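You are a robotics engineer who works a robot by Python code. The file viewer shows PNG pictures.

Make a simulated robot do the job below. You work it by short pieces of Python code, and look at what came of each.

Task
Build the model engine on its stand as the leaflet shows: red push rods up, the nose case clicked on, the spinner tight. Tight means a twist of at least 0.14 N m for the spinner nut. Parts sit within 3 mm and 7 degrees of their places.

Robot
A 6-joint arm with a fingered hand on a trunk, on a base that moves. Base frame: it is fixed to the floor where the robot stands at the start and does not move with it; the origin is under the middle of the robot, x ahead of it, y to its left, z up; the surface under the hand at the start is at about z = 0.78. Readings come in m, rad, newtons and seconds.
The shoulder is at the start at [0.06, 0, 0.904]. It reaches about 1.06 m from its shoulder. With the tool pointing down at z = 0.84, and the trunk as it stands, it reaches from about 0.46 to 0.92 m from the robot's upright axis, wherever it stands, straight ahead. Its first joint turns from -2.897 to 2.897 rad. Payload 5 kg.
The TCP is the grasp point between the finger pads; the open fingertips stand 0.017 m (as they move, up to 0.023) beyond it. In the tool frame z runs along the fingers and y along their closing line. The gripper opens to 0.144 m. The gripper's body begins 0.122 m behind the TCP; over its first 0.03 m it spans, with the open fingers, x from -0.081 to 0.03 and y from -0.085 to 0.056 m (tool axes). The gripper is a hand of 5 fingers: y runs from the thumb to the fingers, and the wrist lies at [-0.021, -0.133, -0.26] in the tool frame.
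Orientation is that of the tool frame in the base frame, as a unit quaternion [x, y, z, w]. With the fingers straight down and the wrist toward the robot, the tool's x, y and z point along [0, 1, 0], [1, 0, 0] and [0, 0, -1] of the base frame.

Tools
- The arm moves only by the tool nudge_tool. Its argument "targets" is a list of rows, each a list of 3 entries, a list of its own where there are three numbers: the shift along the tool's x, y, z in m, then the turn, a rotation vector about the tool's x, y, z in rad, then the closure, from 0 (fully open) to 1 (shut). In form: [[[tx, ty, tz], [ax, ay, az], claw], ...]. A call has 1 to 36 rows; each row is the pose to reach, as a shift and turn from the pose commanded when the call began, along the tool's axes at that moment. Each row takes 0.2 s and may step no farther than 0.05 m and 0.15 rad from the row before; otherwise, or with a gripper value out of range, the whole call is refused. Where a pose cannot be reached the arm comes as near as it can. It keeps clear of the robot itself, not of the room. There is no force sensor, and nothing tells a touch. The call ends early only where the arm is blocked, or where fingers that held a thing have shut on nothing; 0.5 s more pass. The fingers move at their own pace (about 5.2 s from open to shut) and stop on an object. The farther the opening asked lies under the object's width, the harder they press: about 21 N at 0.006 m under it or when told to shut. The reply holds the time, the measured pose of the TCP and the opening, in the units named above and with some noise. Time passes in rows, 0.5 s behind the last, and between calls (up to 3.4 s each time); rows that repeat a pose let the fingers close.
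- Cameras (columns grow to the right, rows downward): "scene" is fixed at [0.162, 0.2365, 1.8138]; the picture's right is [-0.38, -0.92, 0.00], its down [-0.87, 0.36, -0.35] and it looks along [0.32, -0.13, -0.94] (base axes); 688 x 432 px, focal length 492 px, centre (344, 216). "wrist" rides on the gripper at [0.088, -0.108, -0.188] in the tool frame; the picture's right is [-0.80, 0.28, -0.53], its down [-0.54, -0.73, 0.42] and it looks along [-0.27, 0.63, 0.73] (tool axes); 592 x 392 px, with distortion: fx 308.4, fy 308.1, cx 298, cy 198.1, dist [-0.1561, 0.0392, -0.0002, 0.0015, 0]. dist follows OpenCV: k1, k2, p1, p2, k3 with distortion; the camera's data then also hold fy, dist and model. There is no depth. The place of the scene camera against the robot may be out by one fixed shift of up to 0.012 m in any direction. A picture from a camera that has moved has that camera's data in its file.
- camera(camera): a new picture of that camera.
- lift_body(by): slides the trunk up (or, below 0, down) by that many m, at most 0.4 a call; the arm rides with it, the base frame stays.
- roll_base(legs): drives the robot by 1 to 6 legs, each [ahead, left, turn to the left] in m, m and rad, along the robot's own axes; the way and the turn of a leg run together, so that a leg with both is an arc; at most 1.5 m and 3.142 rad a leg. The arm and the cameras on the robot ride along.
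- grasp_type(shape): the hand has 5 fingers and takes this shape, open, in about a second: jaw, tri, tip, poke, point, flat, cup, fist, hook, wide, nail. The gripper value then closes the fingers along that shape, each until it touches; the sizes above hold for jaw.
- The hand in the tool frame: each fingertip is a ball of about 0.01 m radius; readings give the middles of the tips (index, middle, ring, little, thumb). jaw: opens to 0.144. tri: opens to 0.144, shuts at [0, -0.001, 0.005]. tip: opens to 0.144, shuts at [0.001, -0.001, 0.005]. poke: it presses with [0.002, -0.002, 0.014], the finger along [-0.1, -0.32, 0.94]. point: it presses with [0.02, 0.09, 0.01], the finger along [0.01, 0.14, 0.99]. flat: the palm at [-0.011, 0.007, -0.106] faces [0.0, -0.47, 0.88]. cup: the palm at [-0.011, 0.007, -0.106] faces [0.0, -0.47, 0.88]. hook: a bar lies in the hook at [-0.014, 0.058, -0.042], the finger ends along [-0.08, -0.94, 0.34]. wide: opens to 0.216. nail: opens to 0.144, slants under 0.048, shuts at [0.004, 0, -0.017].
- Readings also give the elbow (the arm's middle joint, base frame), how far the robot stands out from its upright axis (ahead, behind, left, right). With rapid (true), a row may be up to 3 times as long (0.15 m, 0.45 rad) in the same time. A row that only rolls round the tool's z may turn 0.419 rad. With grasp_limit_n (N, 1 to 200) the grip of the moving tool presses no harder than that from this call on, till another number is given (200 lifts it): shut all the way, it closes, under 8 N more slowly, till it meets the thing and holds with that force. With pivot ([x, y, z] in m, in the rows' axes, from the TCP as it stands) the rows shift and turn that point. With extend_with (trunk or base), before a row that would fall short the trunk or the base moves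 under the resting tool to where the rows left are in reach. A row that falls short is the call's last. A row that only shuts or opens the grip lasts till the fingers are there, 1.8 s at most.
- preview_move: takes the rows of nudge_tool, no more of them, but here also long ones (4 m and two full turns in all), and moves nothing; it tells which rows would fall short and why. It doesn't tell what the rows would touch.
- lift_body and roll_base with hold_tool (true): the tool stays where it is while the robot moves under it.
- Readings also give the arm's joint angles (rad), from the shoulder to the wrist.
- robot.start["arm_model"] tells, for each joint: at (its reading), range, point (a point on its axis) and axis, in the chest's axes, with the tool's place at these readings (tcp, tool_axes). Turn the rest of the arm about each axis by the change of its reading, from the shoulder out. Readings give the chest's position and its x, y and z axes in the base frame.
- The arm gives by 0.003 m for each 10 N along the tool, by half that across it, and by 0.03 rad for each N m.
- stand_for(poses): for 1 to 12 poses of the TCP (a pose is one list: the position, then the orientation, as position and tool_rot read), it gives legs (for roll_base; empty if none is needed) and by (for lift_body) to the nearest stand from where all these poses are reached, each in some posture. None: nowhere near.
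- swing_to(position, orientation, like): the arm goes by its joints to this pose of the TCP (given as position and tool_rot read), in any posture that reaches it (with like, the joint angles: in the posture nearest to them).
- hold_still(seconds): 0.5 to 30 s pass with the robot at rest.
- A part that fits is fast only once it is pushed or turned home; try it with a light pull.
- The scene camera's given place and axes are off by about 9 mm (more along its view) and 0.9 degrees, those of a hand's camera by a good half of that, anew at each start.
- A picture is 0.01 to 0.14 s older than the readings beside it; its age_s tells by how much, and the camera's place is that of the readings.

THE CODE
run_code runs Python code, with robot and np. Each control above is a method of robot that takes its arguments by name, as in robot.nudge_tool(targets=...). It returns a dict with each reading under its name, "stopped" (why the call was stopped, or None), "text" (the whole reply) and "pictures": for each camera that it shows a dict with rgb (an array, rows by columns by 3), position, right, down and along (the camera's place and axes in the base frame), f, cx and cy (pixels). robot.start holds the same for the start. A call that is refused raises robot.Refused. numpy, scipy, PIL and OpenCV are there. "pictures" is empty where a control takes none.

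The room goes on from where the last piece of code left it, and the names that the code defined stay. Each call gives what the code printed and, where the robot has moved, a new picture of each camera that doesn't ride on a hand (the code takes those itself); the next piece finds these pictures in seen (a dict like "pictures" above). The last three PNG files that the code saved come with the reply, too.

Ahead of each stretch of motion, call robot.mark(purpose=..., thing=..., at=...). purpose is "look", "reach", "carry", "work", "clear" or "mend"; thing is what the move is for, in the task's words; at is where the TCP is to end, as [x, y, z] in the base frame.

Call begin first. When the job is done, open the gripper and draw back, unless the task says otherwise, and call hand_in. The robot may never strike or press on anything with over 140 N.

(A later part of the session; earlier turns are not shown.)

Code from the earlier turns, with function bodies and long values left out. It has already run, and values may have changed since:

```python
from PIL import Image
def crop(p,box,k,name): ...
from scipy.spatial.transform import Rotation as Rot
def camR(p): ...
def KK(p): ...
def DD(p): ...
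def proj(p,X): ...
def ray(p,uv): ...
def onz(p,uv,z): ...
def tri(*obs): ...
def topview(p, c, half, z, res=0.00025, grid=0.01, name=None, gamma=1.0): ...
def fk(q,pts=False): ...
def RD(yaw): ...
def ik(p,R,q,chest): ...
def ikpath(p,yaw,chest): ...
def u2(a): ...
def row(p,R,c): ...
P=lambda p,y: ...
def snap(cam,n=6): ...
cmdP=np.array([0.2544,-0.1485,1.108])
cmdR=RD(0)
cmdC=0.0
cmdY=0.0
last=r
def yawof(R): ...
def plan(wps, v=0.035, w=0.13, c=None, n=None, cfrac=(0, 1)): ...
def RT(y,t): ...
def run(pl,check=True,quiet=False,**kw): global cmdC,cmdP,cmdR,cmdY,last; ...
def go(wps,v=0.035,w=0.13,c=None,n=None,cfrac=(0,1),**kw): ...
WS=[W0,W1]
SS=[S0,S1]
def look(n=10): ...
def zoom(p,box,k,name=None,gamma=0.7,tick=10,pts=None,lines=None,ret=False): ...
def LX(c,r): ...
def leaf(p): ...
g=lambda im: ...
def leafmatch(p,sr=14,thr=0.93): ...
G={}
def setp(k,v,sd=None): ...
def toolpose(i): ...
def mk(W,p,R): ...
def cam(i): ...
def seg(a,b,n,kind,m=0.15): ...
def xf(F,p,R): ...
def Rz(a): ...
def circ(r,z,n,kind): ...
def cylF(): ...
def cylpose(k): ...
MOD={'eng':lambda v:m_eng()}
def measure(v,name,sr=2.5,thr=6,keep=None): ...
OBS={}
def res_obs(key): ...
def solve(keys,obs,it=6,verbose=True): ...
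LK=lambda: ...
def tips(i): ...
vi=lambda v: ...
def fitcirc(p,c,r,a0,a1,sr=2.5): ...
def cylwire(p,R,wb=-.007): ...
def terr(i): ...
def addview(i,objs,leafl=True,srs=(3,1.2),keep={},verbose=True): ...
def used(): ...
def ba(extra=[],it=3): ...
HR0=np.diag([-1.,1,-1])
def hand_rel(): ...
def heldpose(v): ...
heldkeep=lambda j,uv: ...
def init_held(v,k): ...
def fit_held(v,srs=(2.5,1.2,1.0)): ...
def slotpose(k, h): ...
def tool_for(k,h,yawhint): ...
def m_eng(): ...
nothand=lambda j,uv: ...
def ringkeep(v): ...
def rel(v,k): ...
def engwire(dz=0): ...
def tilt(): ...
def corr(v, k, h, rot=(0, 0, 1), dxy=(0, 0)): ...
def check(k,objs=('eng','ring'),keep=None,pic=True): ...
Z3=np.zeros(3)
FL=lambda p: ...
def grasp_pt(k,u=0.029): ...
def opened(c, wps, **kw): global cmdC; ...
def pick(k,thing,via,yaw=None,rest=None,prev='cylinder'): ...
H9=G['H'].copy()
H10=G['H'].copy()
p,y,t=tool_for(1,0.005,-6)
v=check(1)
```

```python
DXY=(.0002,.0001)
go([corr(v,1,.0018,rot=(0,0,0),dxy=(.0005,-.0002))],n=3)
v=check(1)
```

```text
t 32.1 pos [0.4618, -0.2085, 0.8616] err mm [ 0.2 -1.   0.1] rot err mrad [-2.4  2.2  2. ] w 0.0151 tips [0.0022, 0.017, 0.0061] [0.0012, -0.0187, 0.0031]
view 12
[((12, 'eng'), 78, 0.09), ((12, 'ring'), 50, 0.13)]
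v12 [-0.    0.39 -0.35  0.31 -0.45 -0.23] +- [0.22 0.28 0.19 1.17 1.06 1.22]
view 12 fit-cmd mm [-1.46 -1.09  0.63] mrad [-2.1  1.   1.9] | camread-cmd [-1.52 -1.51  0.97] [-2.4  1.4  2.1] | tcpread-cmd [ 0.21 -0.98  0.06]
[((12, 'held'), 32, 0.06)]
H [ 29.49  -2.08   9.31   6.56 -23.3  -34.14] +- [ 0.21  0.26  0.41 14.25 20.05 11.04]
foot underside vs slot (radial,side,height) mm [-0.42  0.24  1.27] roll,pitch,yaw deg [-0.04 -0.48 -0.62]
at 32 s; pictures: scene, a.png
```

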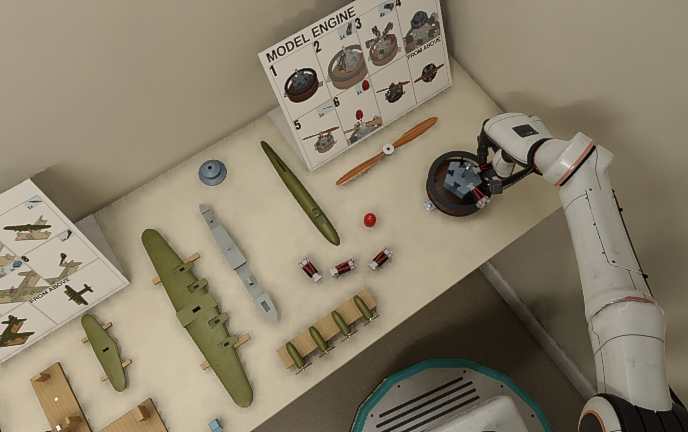

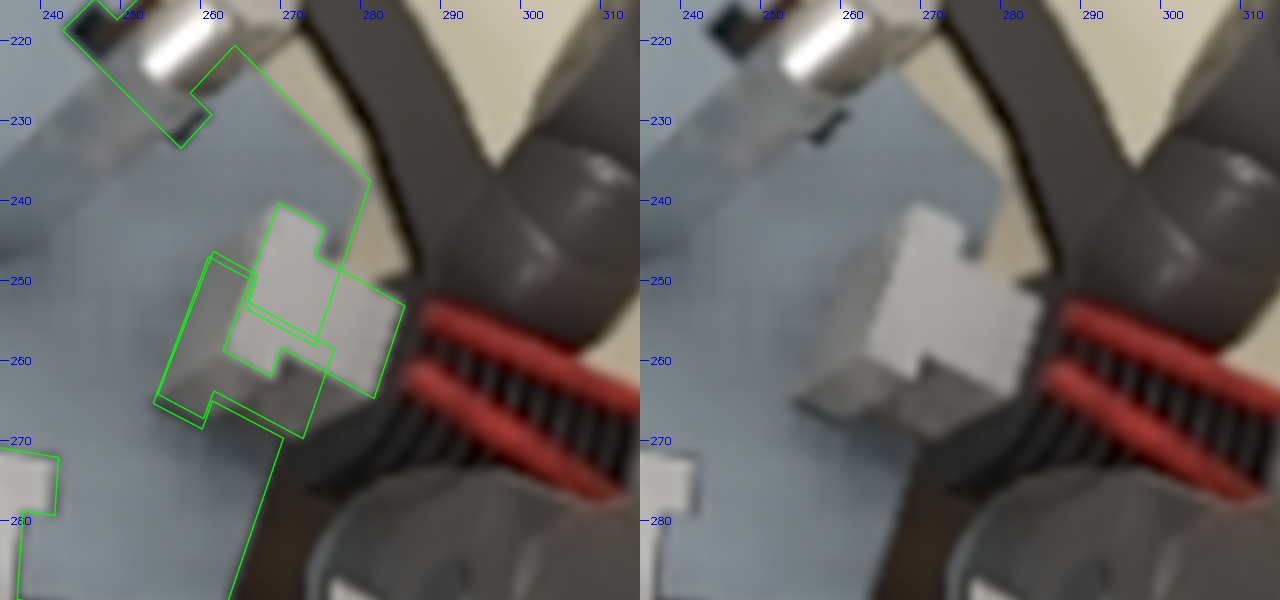

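```python
run([corr(v,1,h,rot=(0,0,0),dxy=(0,.0002))+(cmdC,) for h in (.0006,-.0006,-.002)])
v=check(1)
```

```text
t 32.8 pos [0.4609, -0.2084, 0.8598] err mm [-0.6 -0.5  1.5] rot err mrad [-3.9  0.9  2. ] w 0.0151 tips [0.0022, 0.017, 0.0061] [0.0012, -0.0187, 0.0031]
view 13
[((13, 'eng'), 79, 0.1), ((13, 'ring'), 49, 0.09)]
v13 [-0.21  0.4  -0.71  0.58 -0.01  0.22] +- [0.22 0.28 0.19 1.17 1.05 1.22]
view 13 fit-cmd mm [-1.7  -0.99  1.7 ] mrad [-2.8  0.   2. ] | camread-cmd [-1.51 -1.52  2.47] [-3.4  0.   1.8] | tcpread-cmd [-0.6  -0.47  1.53]
[((13, 'held'), 32, 0.07)]
H [ 29.18  -1.79   9.08  10.55  -1.57 -29.29] +- [ 0.2   0.26  0.41 14.1  19.69 11.  ]
foot underside vs slot (radial,side,height) mm [ 0.11  0.19 -0.83] roll,pitch,yaw deg [-0.19  0.74 -0.88]
at 33 s; pictures: scene, a.png
```

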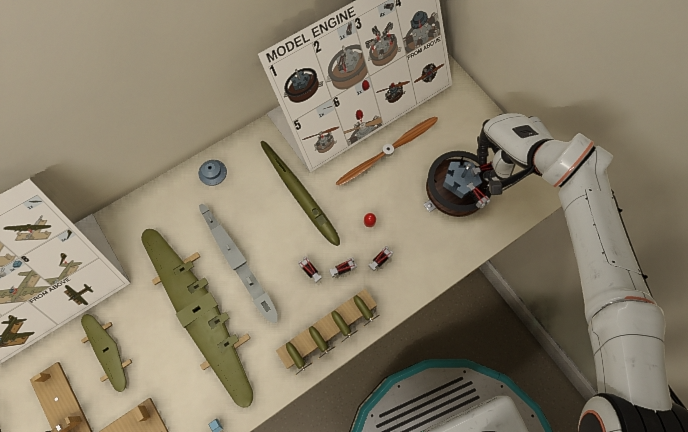

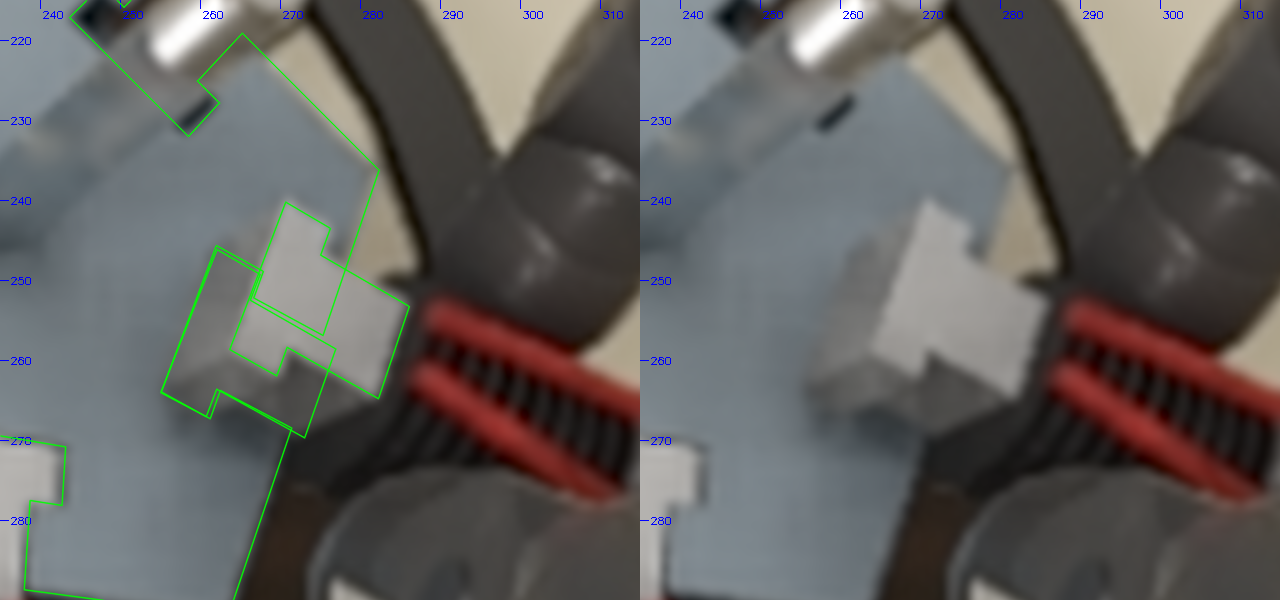

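```python
p,y,t=corr(v,1,-.00083,rot=(0,0,.7),dxy=(.00035,.00045))
run([(p+[0,0,dz],y,t,cmdC) for dz in (.0008,.0003,-.001)])
v=check(1)
```

```text
t 33.6 pos [0.4607, -0.2088, 0.8578] err mm [-1.3 -0.6  0.5] rot err mrad [-4.   0.8 -1.6] w 0.0151 tips [0.0009, 0.0167, 0.006] [0.0012, -0.0187, 0.0031]
view 14
[((14, 'eng'), 77, 0.11), ((14, 'ring'), 52, 0.09)]
v14 [-0.79  1.23  0.33  0.49 -0.64  0.51] +- [0.21 0.28 0.19 1.16 1.04 1.24]
view 14 fit-cmd mm [-1.54 -0.67  0.67] mrad [-1.1  1.   0.4] | camread-cmd [-0.92 -2.04  0.33] [-1.6  1.7 -0.1] | tcpread-cmd [-1.3  -0.58  0.53]
[((14, 'held'), 32, 0.03)]
H [ 29.46  -2.08   9.32   9.62 -19.22 -34.28] +- [ 0.2   0.26  0.41 13.95 19.74 10.92]
foot underside vs slot (radial,side,height) mm [-0.18  0.34 -2.97] roll,pitch,yaw deg [-0.22 -0.19 -0.07]
at 34 s; pictures: scene, a.png
```

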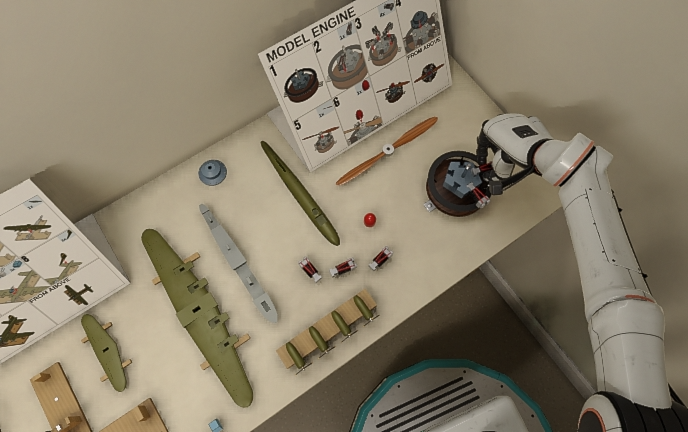

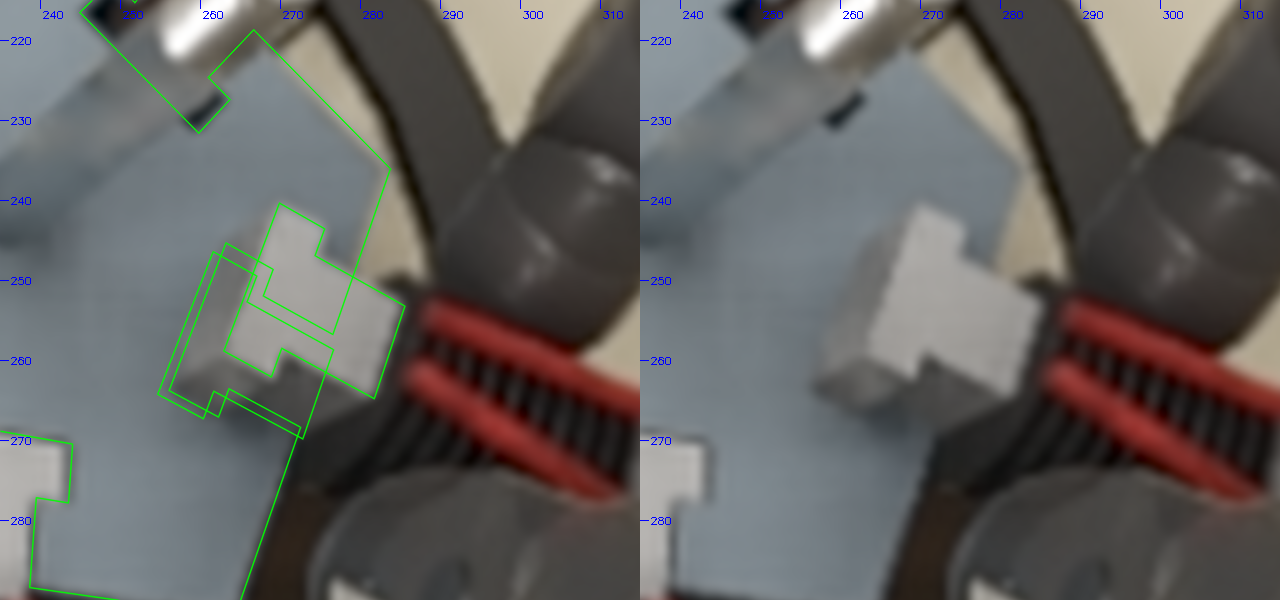

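```python
go([corr(v,1,-.0148,rot=(0,0,0),dxy=(0,.0003))],n=6)
v=check(1)
```

```text
t 35.2 pos [0.4603, -0.2093, 0.8455] err mm [-1.6 -0.9  0.1] rot err mrad [-4.   0.8 -1.6] w 0.0151 tips [0.0009, 0.0167, 0.006] [0.0012, -0.0187, 0.0031]
view 15
[((15, 'eng'), 71, 0.11), ((15, 'ring'), 49, 0.1)]
v15 [-0.11  1.37 -0.51  2.18 -0.25 -1.45] +- [0.2  0.27 0.19 1.17 1.04 1.27]
view 15 fit-cmd mm [-2.13 -0.39  0.76] mrad [-0.3  0.2 -0.4] | camread-cmd [-1.92 -2.03  1.47] [-2.5  0.5  1.1] | tcpread-cmd [-1.64 -0.9   0.06]
[((15, 'held'), 32, 0.06)]
H [ 29.56  -2.05   9.42  24.49 -23.67 -28.21] +- [ 0.2   0.26  0.41 13.75 19.58 11.06]
foot underside vs slot (radial,side,height) mm [ -0.3   -0.38 -14.77] roll,pitch,yaw deg [-1.04 -0.38 -0.46]
at 35 s; pictures: scene, a.png
```

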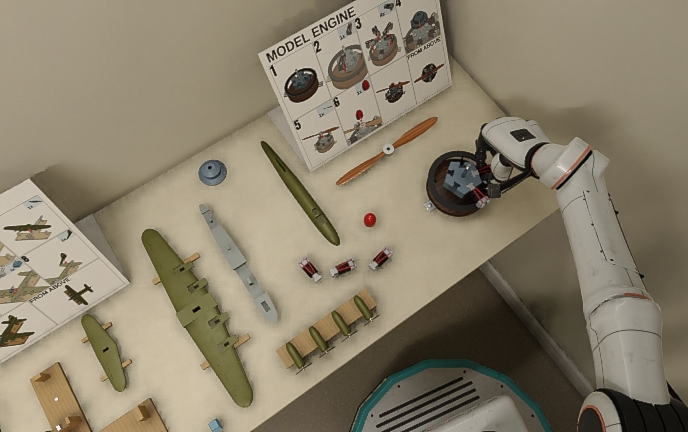

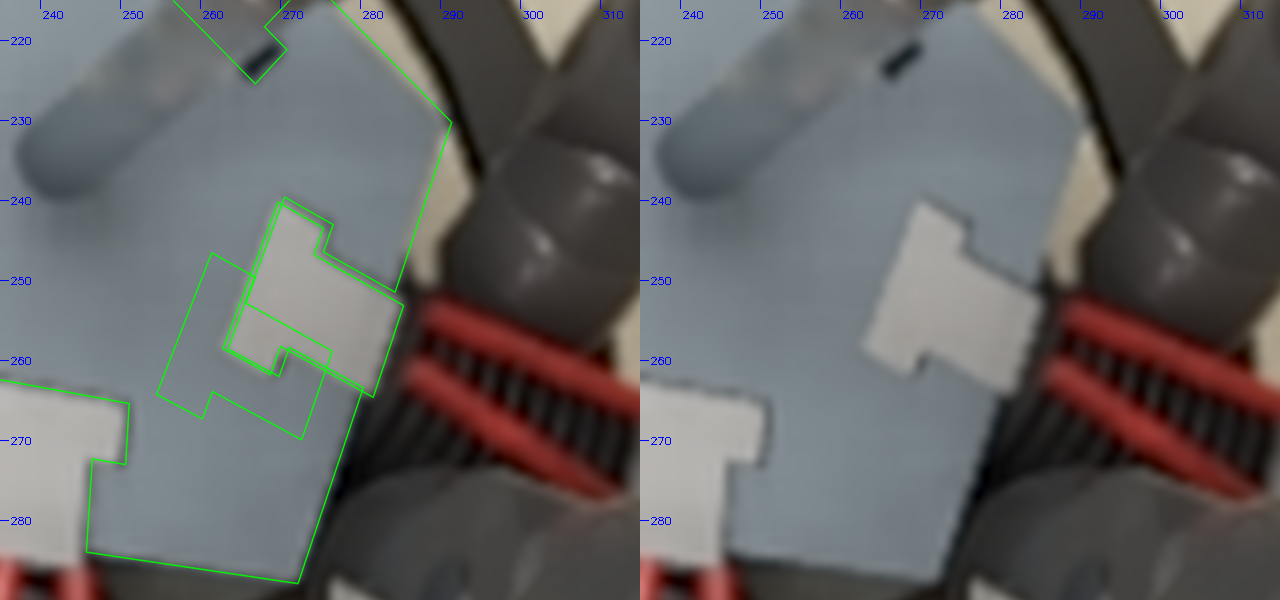

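```python
ZT=0.782
e=[onz(cam(5),(342,346),ZT),onz(cam(5),(200,72),ZT),onz(cam(5),(110,8),ZT),onz(cam('s0'),(578,193),ZT),onz(cam('s0'),(500,108),ZT)]
print(np.array(e))
nW=np.r_[u2(101.8),0];print([round(nW@q,4) for q in e],[round(nW@onz(cam('s0'),q,0),4) for q in [(480,268),(570,383)]])
wall=np.mean([nW@q for q in e])
chest=np.array(last['chest position'])
for k,y in [(2,66),(3,-42),(4,-150),(4,30)]:
    q,Rq=slotpose(k,-.014);p=q+Rq[:,0]*.03+[0,0,.007];w=p+RD(y)@[-.021,-.133,-.26];qq,er=ikpath(p,y,chest);q2,er2=ik(p+[0,0,.05],RD(y),qq,chest)
    print(k,y,p,w,'wrist-wall',nW@w-wall,np.round(qq,2),np.round(q2,2),er2)
w=cmdP+cmdR@[-.021,-.133,-.26];a=np.linspace(0,6.3,40);c=cam('s%d'%v)
zoom(c,(420,70,660,280),4.5,'a.png',lines=[w+r*(np.outer(np.cos(a),c['right'])+np.outer(np.sin(a),c['down'])) for r in (.002,.04,.06)])
```

```text
[[ 0.2964 -0.1807  0.782 ]
 [ 0.6244 -0.3405  0.782 ]
 [ 0.759  -0.3158  0.782 ]
 [ 0.3449 -0.4075  0.782 ]
 [ 0.6103 -0.3534  0.782 ]]
[np.float64(-0.2375), np.float64(-0.461), np.float64(-0.4643), np.float64(-0.4694), np.float64(-0.4707)] [np.float64(-0.4672), np.float64(-0.4594)]
2 66 [ 0.5111 -0.1795  0.8451] [ 0.4762 -0.3095  1.1051] wrist-wall 0.020221417956493293 [ 0.55  0.73  0.    1.03  0.07  1.81 -2.35] [ 0.55  0.72  0.    0.92  0.01  1.94 -2.35] 1.7234271246262823e-08
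3 -42 [ 0.4988 -0.1208  0.8451] [ 0.3859 -0.0474  1.1051] wrist-wall 0.29525411509562 [ 0.18  0.19  0.    1.82 -0.75  0.74  0.73] [ 0.18  0.15  0.    1.74 -0.71  0.86  0.61] 1.7283574310034713e-13
4 -150 [ 0.4392 -0.1143  0.8451] [ 0.5439 -0.0296  1.1051] wrist-wall 0.2803433632650312 [ 0.11  0.63  0.    1.19 -1.25  2.35  1.63] [ 0.11  0.61  0.    1.09 -1.42  2.56  1.43] 2.4215761329211756e-08
4 30 [ 0.4392 -0.1143  0.8451] [ 0.3345 -0.199   1.1051] wrist-wall 0.15736344877674197 [ 0.51  0.2   0.    1.81  0.43  1.06 -1.7 ] [ 0.51  0.16  0.    1.73  0.34  1.17 -1.65] 1.177102032846278e-13
at 35 s; pictures: a.png
```

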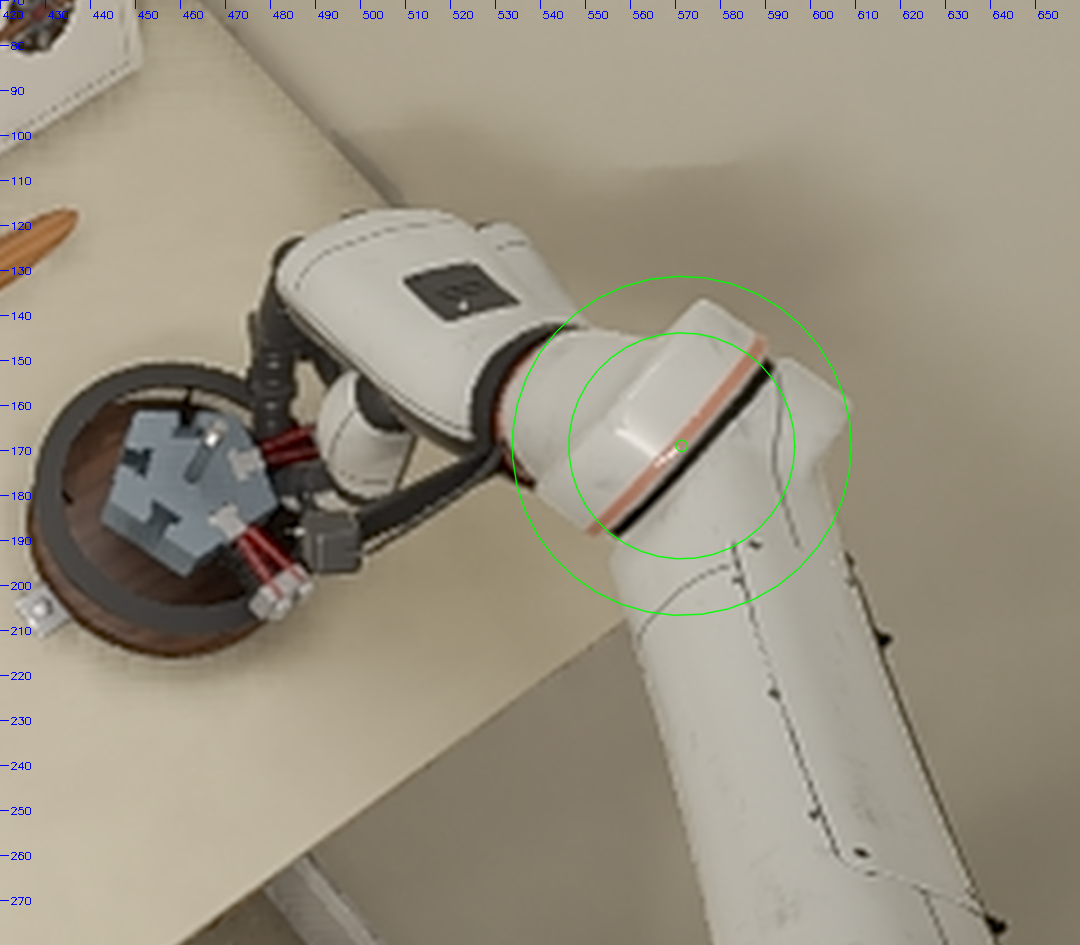

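```python
wall=-0.466
def init_held(v,k):
    a,B=cylpose(k);setp('T',np.r_[a,0,0,0],[.002,.002,.0002,.05,.01,.05])
    tp=lambda:(G['T'][:3],B@Rot.from_rotvec(G['T'][3:]).as_matrix())
    MOD['tmp']=lambda v:xf(cylF(),*tp())
    for sr in (3,1.5,1):
        OBS[(v,'tmp')]=measure(v,'tmp',sr,keep=heldkeep,thr=4);solve(['T'],[(v,'tmp')],3,sr==1)
    OBS.pop((v,'tmp'));p,R=toolpose(v);a2,B2=tp()
    setp('H',np.r_[R.T@(a2-p),Rot.from_matrix(R.T@B2@HR0.T).as_rotvec()],[.0005,.0005,.0005,.03,.02,.03]);print('H',G['H']*1e3)
def pick(k,thing,via,yaw=None,rest=None,prev='cylinder',t=Z3,z=0.7985,u=.029):
    p,y=grasp_pt(k,u);y=y if yaw is None else yaw;p[2]=z;t=np.array(t,float)
    p[:2]-=(RT(y,t)@[0,0,.005])[:2]
    first,pl=opened(0.77,[(cmdP+[0,0,.03],cmdY,tilt())]+via+[(p+[0,0,.035],y,t),(p,y,t)],v=0.028,w=0.12)
    robot.mark(purpose='clear',thing=prev,at=FL(cmdP));run([first])
    robot.mark(purpose='reach',thing=thing,at=FL(p));run(pl+[(p,y,t,.80),(p,y,t,.93)])
    look();v=len(WS)-1;addview(v,rest);terr(v);return v
T8=np.radians([8,0,0])
v=pick('C2','third cylinder',[([0.43,-0.195,0.90],-5,Z3),([0.385,-0.06,0.895],10,T8*.5)],rest=['C4','C5'],prev='second cylinder',t=T8,z=0.7992)
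init_held(v,'C2');zoom(cam(v),(200,180,360,340),6,'a.png',lines=cylwire(*heldpose(v)));zoom(SS[-1],(415,140,505,230),9,'b.png')
```

```text
t 36.9 pos [0.4614, -0.2094, 0.8455] err mm [-0.5 -1.   0.1] rot err mrad [-4.   0.8 -1.6] w 0.0326 tips [0.0008, 0.0273, 0.0057] [0.0008, -0.0286, 0.0046]
t 42.3 pos [0.3783, 0.071, 0.7998] err mm [ 0.1 -1.6  0.6] rot err mrad [1.3 3.2 1.1] w 0.0224 tips [0.0018, 0.0179, 0.0046] [0.0005, -0.0173, 0.0028]
view 16
[((16, 'pts'), 16, 0.06), ((16, 'C4'), 32, 0.1), ((16, 'C5'), 37, 0.08)]
v16 [ 0.15 -0.27 -0.62 -1.    0.69  0.49] +- [0.1  0.34 0.39 1.18 0.94 0.63]
view 16 fit-cmd mm [-1.09 -1.25  1.53] mrad [0.4 2.1 0.2] | camread-cmd [-1.13 -0.84  2.17] [ 1.4  1.4 -0.2] | tcpread-cmd [ 0.11 -1.61  0.6 ]
[((16, 'tmp'), 32, 0.04)]
T [362.83  97.64 793.1  -46.92  -2.18  81.64] +- [ 0.17  0.12  0.2  16.71  9.69  5.08]
H [ 29.6595  -2.6058   8.1132 -94.1186 -16.1231 -80.2973]
at 42 s; pictures: scene, a.png, b.png
```

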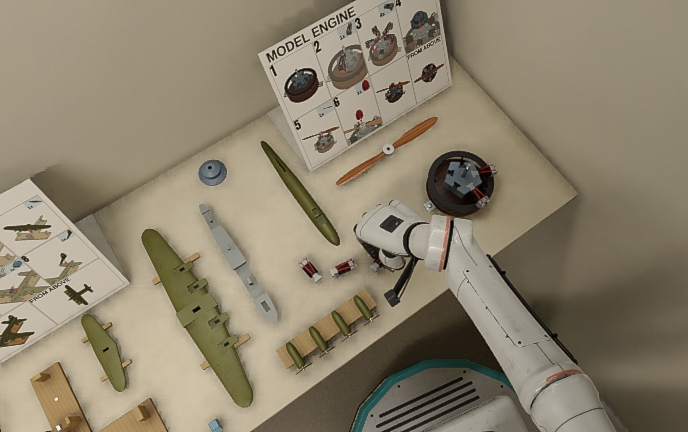

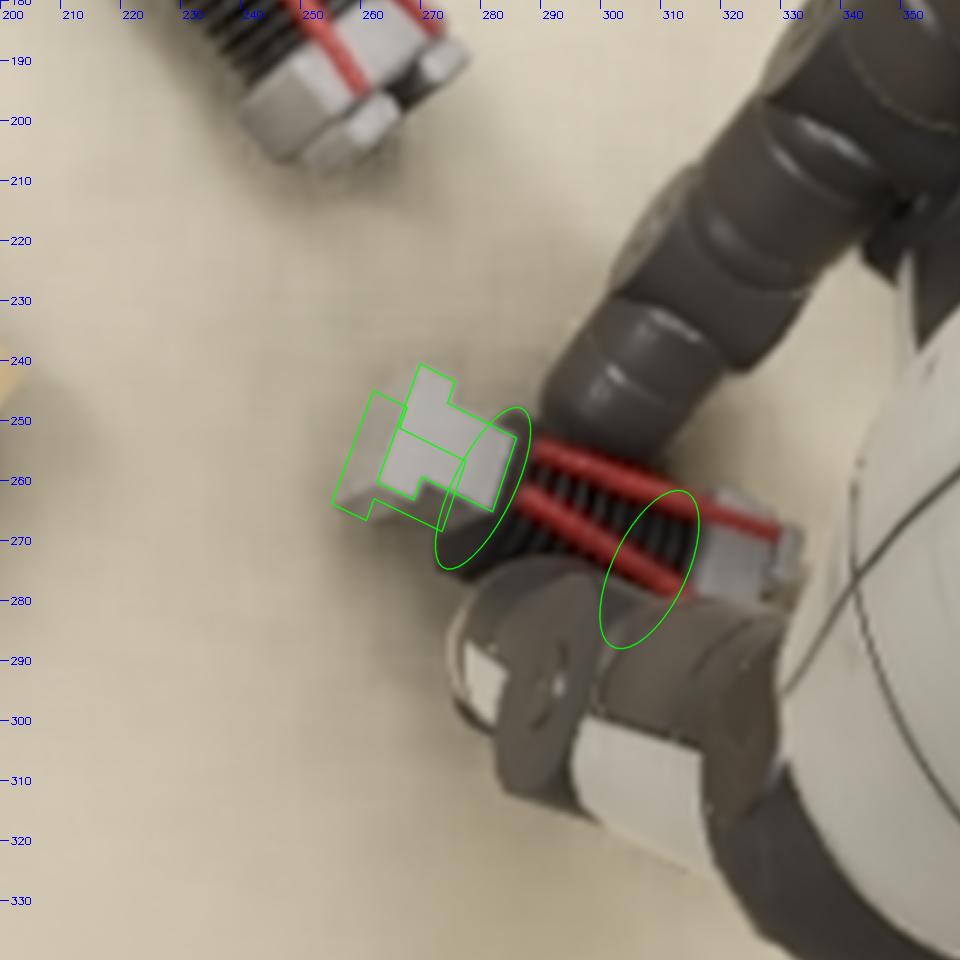

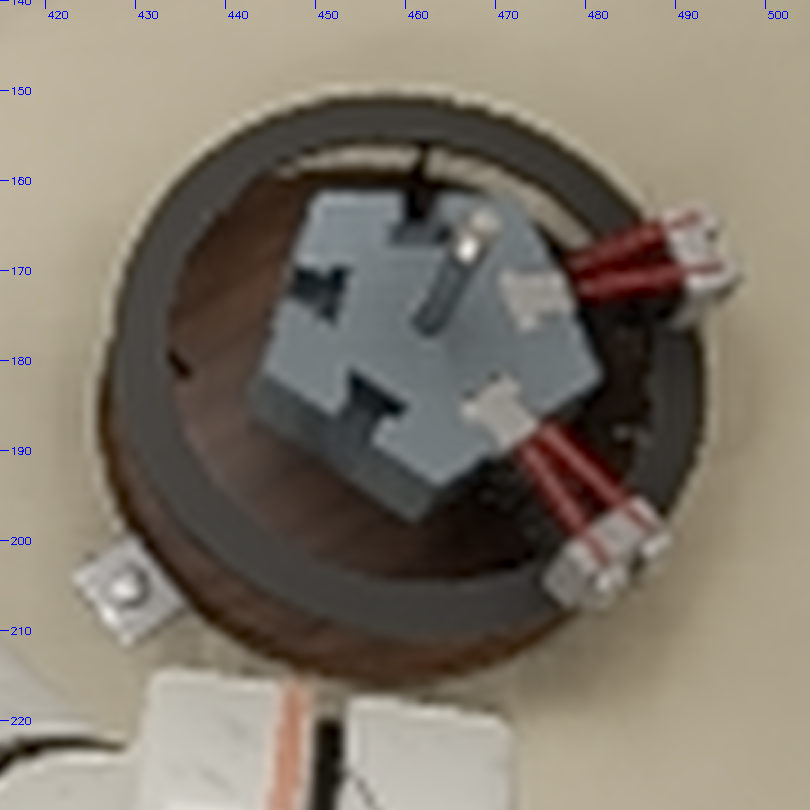

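```python
def wallgap(pl): return min(nW@(p+RT(y,t)@[-.021,-.133,-.26])-wall for p,y,t,c in pl)
p,y,t=tool_for(2,0.005,66);print(p,y,t)
p=p+[.0015,.001,-.001]
pl=plan([(cmdP+[0,0,.035],cmdY,T8),([0.45,-0.02,0.89],38,T8),([0.515,-0.14,0.892],56,t),(p,y,t)],v=0.025,w=0.11);print(wallgap(pl),len(pl))
assert wallgap(pl)>0.085
robot.mark(purpose='carry',thing='third cylinder',at=FL(tool_for(2,-.014,66)[0]))
run(pl);v=check(2)
```

```text
[ 0.5114 -0.1786  0.8645] 61.23392245177312 [0.0947 0.0124 0.0006]
0.08959102863124402 16
t 46.7 pos [0.5115, -0.1788, 0.864] err mm [-1.4 -1.2  0.5] rot err mrad [ 7.4  2.6 -3.6] w 0.0214 tips [0.0018, 0.0179, 0.0046] [0.0005, -0.0173, 0.0028]
view 17
[((17, 'eng'), 77, 0.09), ((17, 'ring'), 47, 0.1)]
v17 [-0.51  1.12  0.57  1.56 -0.03 -0.64] +- [0.28 0.27 0.18 1.15 1.2  1.28]
view 17 fit-cmd mm [-1.99  0.51  0.21] mrad [ 5.6 -0.  -2.3] | camread-cmd [-1.51 -0.85 -0.42] [ 4.   0.  -1.6] | tcpread-cmd [-1.4  -1.2   0.47]
[((17, 'held'), 29, 0.09)]
H [ 29.83  -2.2    7.91 -66.44 -20.28 -65.85] +- [ 0.19  0.26  0.41 15.47 16.69  8.79]
foot underside vs slot (radial,side,height) mm [-1.2   1.48  4.46] roll,pitch,yaw deg [-1.31 -0.08 -0.93]
at 47 s; pictures: scene, a.png
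```

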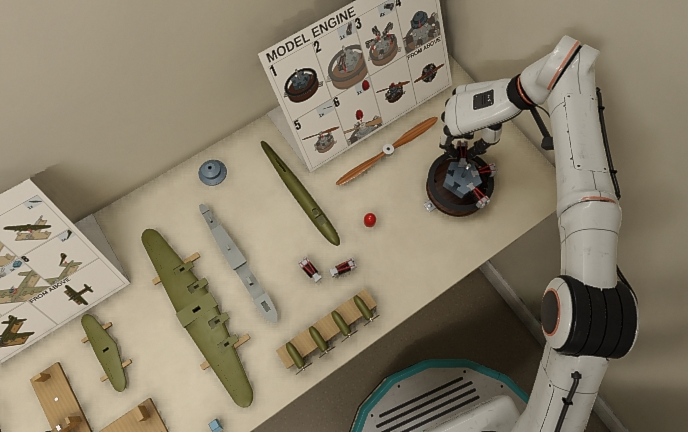

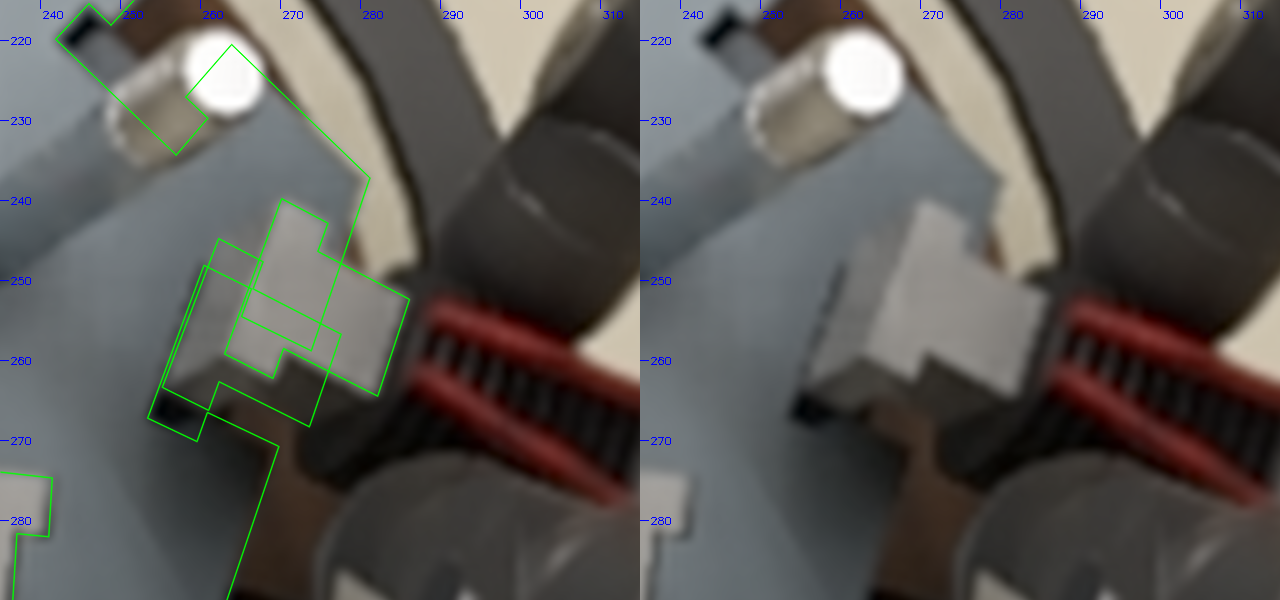

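```python
setp('H',G['H'],[.0005,.0005,.0003,.03,.02,.03])
go([corr(v,2,.0012,rot=(.5,0,.7),dxy=(-.0002,.0005))],n=3)
v=check(2)
```

```text
t 47.4 pos [0.5123, -0.18, 0.8612] err mm [-1.2 -1.2  0.9] rot err mrad [ 2.5  4.3 -4.9] w 0.0219 tips [0.0018, 0.0179, 0.0046] [0.002, -0.0183, 0.003]
view 18
[((18, 'eng'), 74, 0.09), ((18, 'ring'), 42, 0.08)]
v18 [ 0.11  1.23 -0.26  2.08 -0.62 -0.7 ] +- [0.28 0.27 0.19 1.14 1.19 1.28]
view 18 fit-cmd mm [-1.79  0.33  0.6 ] mrad [ 1.9  3.9 -2.9] | camread-cmd [-2.05 -1.23  0.7 ] [-0.2  4.6 -2.2] | tcpread-cmd [-1.16 -1.22  0.92]
[((18, 'held'), 30, 0.12)]
H [ 30.06  -1.65   7.8  -48.19 -23.63 -35.05] +- [ 0.16  0.21  0.28 14.82 16.44  9.05]
foot underside vs slot (radial,side,height) mm [-0.15  0.65  1.73] roll,pitch,yaw deg [-2.01 -0.19 -2.06]
at 47 s; pictures: scene, a.png
```

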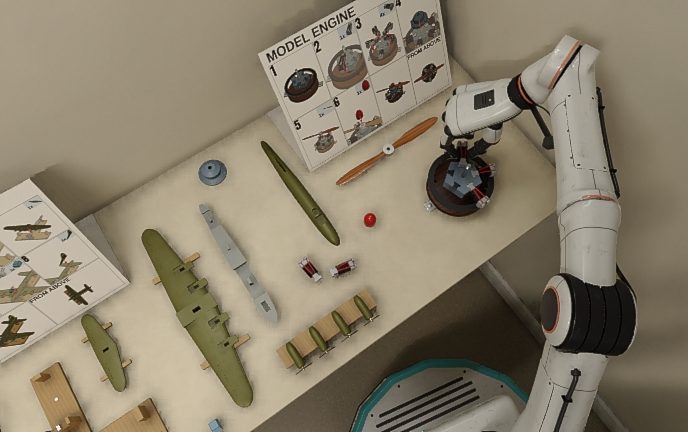

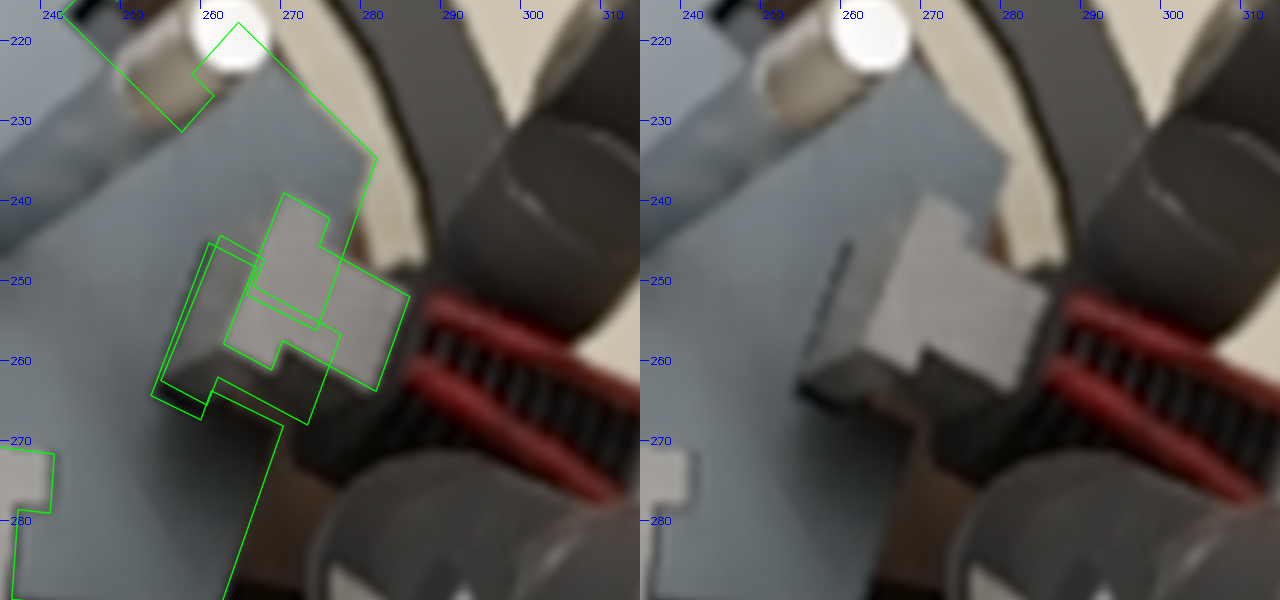

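```python
Image.fromarray(np.vstack([np.hstack([zoom(cam(i),(245,215,355,320),5.5,lines=cylwire(*heldpose(i))[:1],pts=MOD['held'](i)[:,:3],ret=True,gamma=.6) for i in ii]) for ii in [(16,17),(18,15)]])).save('a.png')
a=snap('wrist',8);print(np.abs(a['flt']-WS[18]['flt'])[230:290,250:340].mean())
for i in (16,17,18):print(WS[i]['r']['fingertips'],WS[i]['r']['gripper_width'])
```

```text
0.33787966
[[0.0018, 0.0179, 0.0046], [-0.0112, -0.0033, -0.0828], [-0.0361, -0.007, -0.0932], [-0.0521, -0.008, -0.0998], [0.0005, -0.0173, 0.0028]] 0.0224
[[0.0018, 0.0179, 0.0046], [-0.0112, -0.0033, -0.0828], [-0.035, -0.0059, -0.093], [-0.0518, -0.0078, -0.1012], [0.0005, -0.0173, 0.0028]] 0.0214
[[0.0018, 0.0179, 0.0046], [-0.0112, -0.0033, -0.0828], [-0.035, -0.0059, -0.093], [-0.0518, -0.0078, -0.1012], [0.002, -0.0183, 0.003]] 0.0219
at 47 s; pictures: a.png
```

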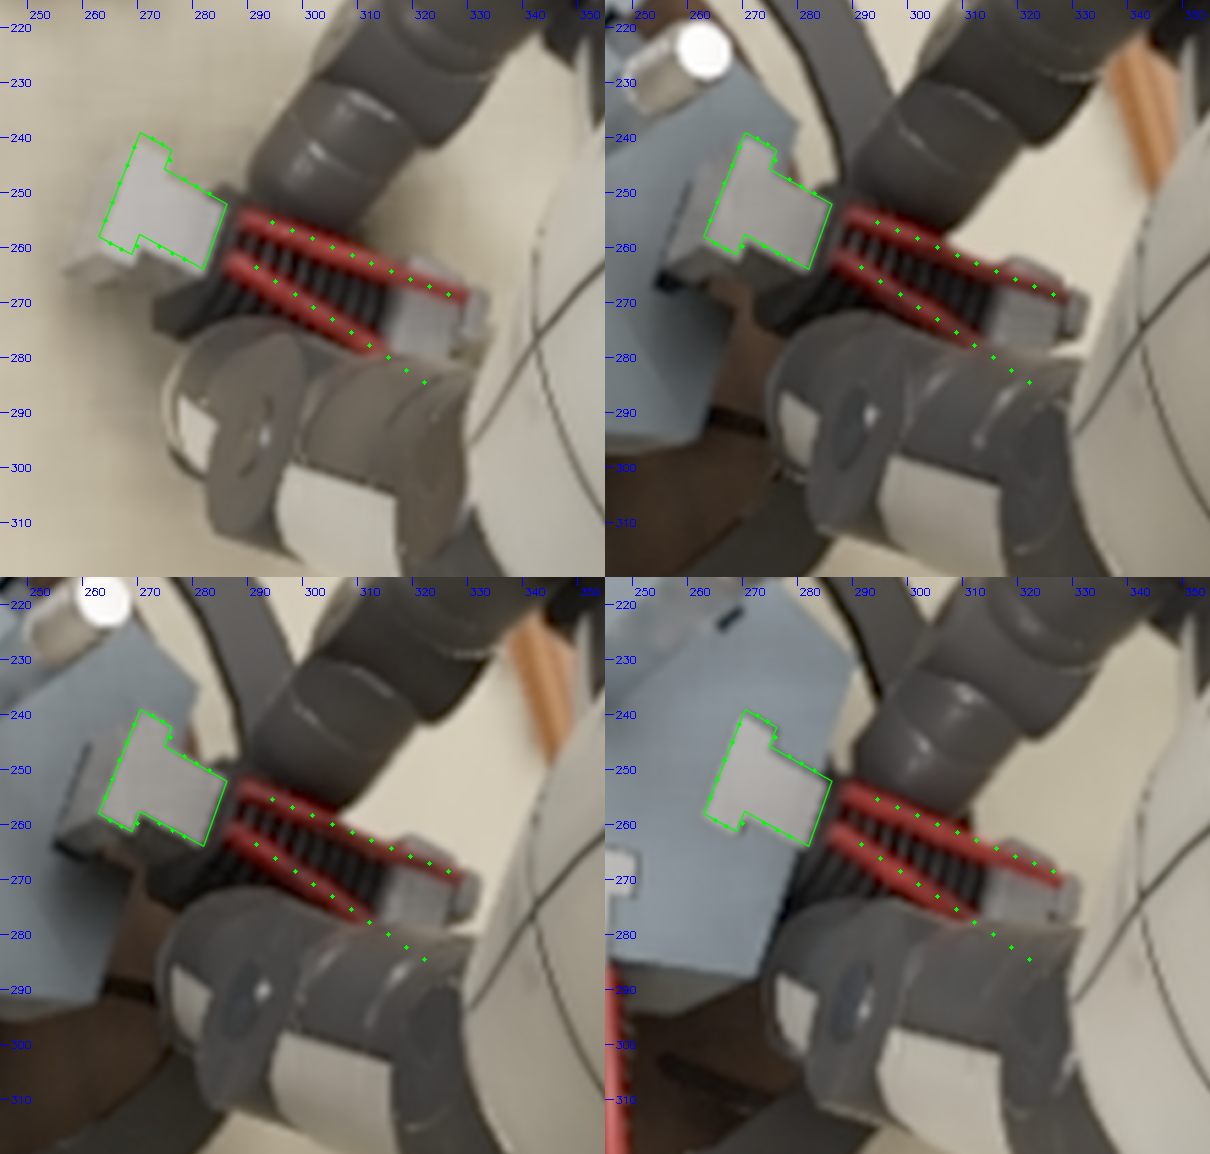

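```python
setp('H',G['H'],[.0005,.0005,.0003,.03,.02,.03])
run([corr(v,2,h,rot=(.6,0,.9),dxy=(.0001,.0002))+(cmdC,) for h in (.0013,.0006,-.0006,-.0016)])
v=check(2)
```

```text
t 48.6 pos [0.5134, -0.1805, 0.8559] err mm [-0.3 -1.7 -1.1] rot err mrad [-2.6  0.5 -1.7] w 0.0219 tips [0.0017, 0.0177, 0.0046] [0.0028, -0.0183, 0.0027]
view 19
[((19, 'eng'), 74, 0.15), ((19, 'ring'), 46, 0.12)]
v19 [-0.81  0.77 -0.01  1.03  0.52 -0.64] +- [0.27 0.26 0.19 1.12 1.17 1.3 ]
view 19 fit-cmd mm [-1.45 -0.37 -0.93] mrad [-2.  -0.3 -0.4] | camread-cmd [-0.57 -1.26 -0.91] [-3.  -0.8  0.2] | tcpread-cmd [-0.29 -1.69 -1.07]
[((19, 'held'), 31, 0.09)]
H [ 30.9   -1.08   7.79   3.02 -22.12   7.85] +- [ 0.16  0.2   0.28 13.31 15.84  9.44]
foot underside vs slot (radial,side,height) mm [-0.06 -0.35 -3.26] roll,pitch,yaw deg [-3.84 -0.46 -2.51]
at 49 s; pictures: scene, a.png
```

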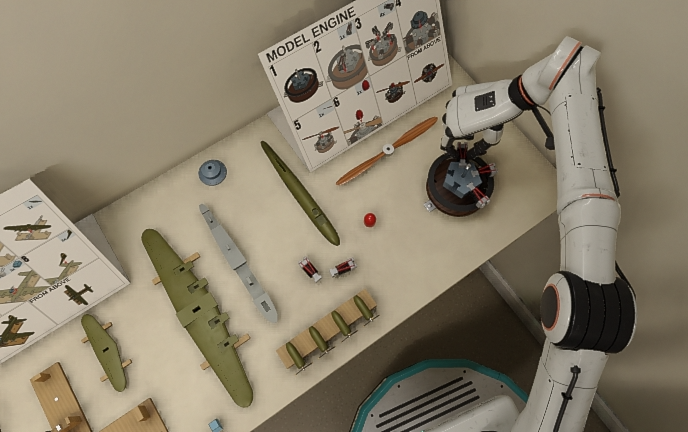

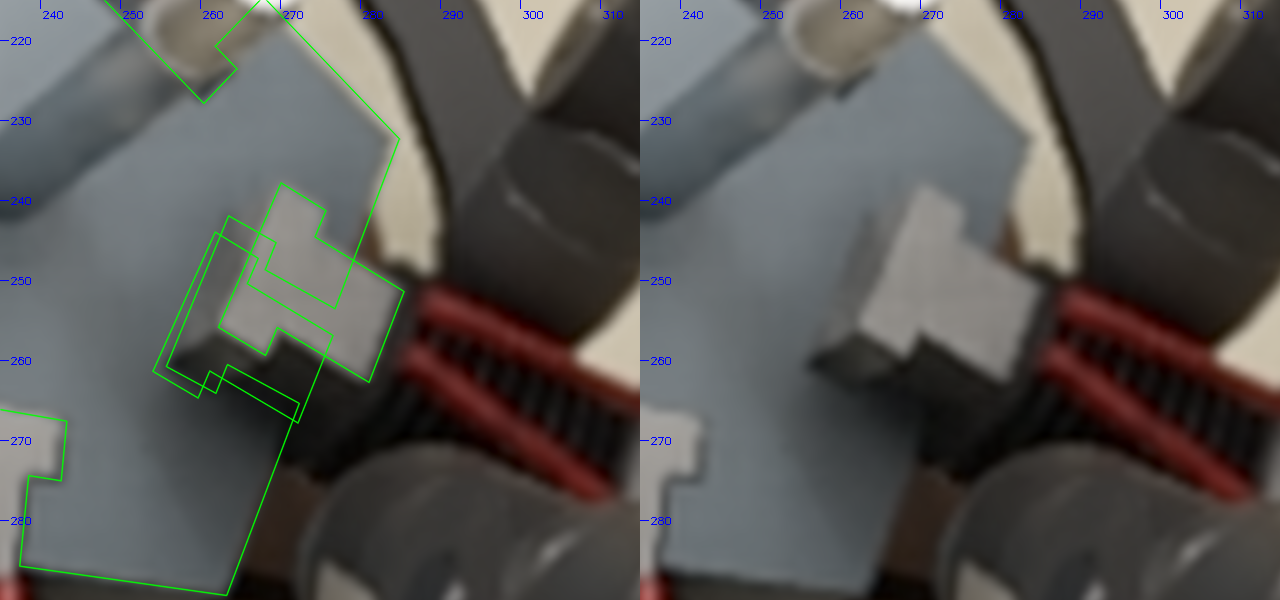

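```python
setp('H',G['H'],[.0007,.0007,.0003,.03,.02,.03])
pl=plan([corr(v,2,-.0138,rot=(.25,0,.5),dxy=(0,-.0003))],n=5);print(wallgap(pl));assert wallgap(pl)>0.073
run(pl);v=check(2)
```

```text
0.07440046383268611
t 49.9 pos [0.5129, -0.1791, 0.8473] err mm [-1.  -0.6  0.8] rot err mrad [-2.4  2.3 -3. ] w 0.021 tips [0.0017, 0.0177, 0.0046] [0.0018, -0.0184, 0.0028]
view 20
[((20, 'eng'), 69, 0.11), ((20, 'ring'), 44, 0.11)]
v20 [-0.55  0.59 -0.27  0.72  0.05 -2.37] +- [0.26 0.24 0.19 1.09 1.18 1.3 ]
view 20 fit-cmd mm [-1.57  0.2   0.79] mrad [-0.6  1.4 -4.4] | camread-cmd [-1.14 -0.25  1.03] [-1.4  1.3 -2. ] | tcpread-cmd [-0.97 -0.63  0.85]
[((20, 'held'), 28, 0.09)]
H [ 30.47  -2.07   7.84   3.24 -24.81  -7.16] +- [ 0.16  0.21  0.29 14.13 15.99  9.67]
foot underside vs slot (radial,side,height) mm [  0.05  -0.65 -12.04] roll,pitch,yaw deg [-2.86 -0.49 -0.62]
at 50 s; pictures: scene, a.png
```

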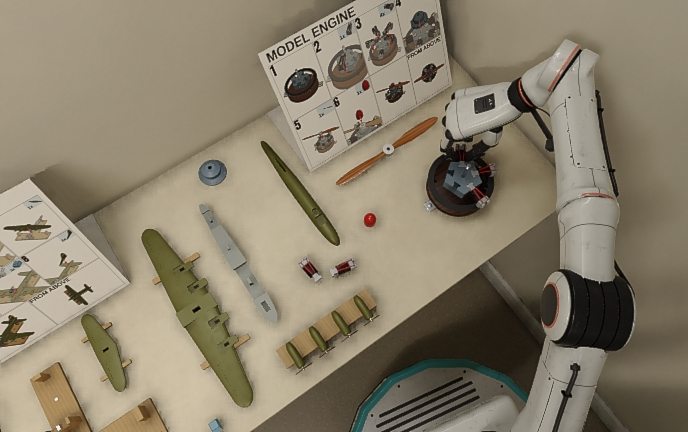

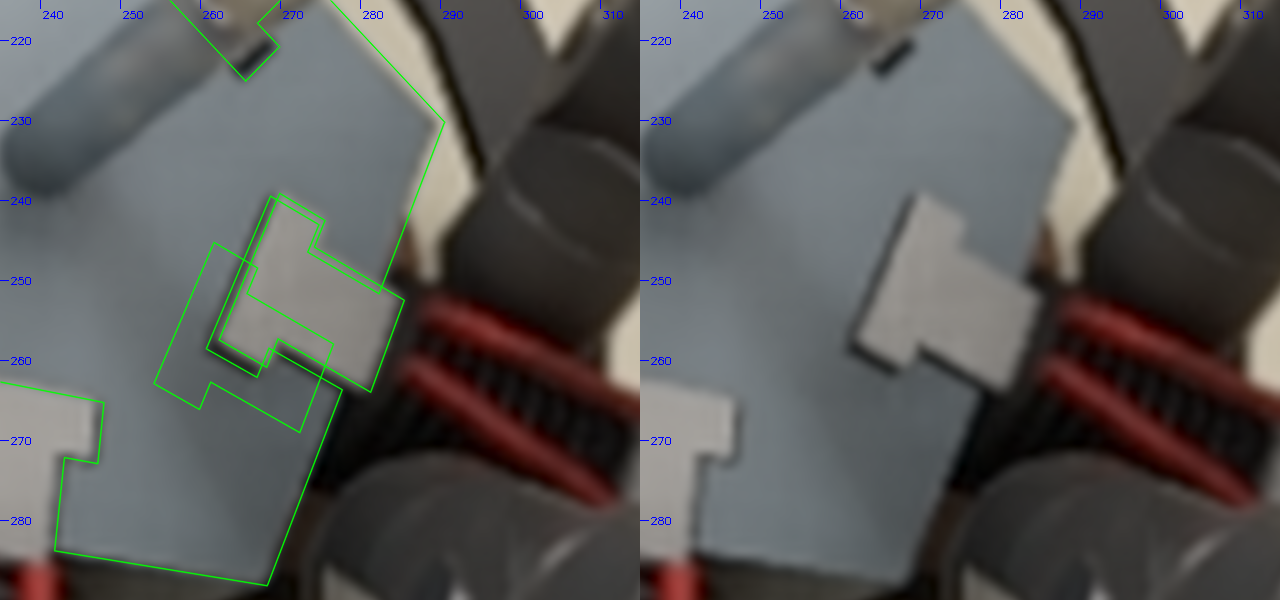

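```python
print('fuselage nose',tri((cam(1),(101.5,137)),(cam(2),(133,177.5))))
go([(cmdP+[0,0,-.002],cmdY,tilt())],n=2)
v=pick('C4','fourth cylinder',[([0.515,-0.14,0.90],56,Z3),([0.44,0.05,0.89],22,Z3)],rest=['C5'],prev='third cylinder',z=0.7978)
init_held(v,'C4');zoom(cam(v),(200,180,360,340),6,'a.png',lines=cylwire(*heldpose(v)));zoom(SS[-1],(415,140,505,230),9,'b.png')
```

```text
fuselage nose (array([0.4417, 0.1399, 0.7852]), [array([-0.1,  0.1]), array([ 0.3, -0.1])])
t 50.5 pos [0.5124, -0.1795, 0.8461] err mm [-1.5 -1.   1.6] rot err mrad [-2.8  0.4 -1. ] w 0.0209 tips [0.0017, 0.0177, 0.0046] [0.0018, -0.0184, 0.0028]
t 52.0 pos [0.5136, -0.1794, 0.8443] err mm [-0.3 -0.9 -0.2] rot err mrad [-2.8  0.4 -1. ] w 0.0322 tips [0.0013, 0.0257, 0.0058] [0.0005, -0.0269, 0.0039]
t 57.5 pos [0.3898, 0.1543, 0.7988] err mm [-0.6  0.6  1. ] rot err mrad [-2.8 -2.9  5.3] w 0.0232 tips [0.0023, 0.0172, 0.005] [0.0008, -0.0205, 0.0021]
view 21
[((21, 'pts'), 30, 0.07), ((21, 'C5'), 37, 0.11)]
v21 [-0.96 -1.   -0.41  0.27  1.46  1.58] +- [0.16 0.22 0.48 0.93 1.06 0.46]
view 21 fit-cmd mm [-1.83 -1.47  1.55] mrad [-4.1 -1.8  6.2] | camread-cmd [-0.73 -0.7   2.14] [-4.4 -3.3  4.6] | tcpread-cmd [-0.57  0.61  1.  ]
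[((21, 'tmp'), 20, 0.29)]
T [387.15 183.14 793.11  78.36   0.42  21.15] +- [ 0.46  0.16  0.2  26.23  9.9   9.58]
H [ 30.9738  -0.4111   6.1077 -76.581   -2.7264 -15.0526]
at 57 s; pictures: scene, a.png, b.png
```

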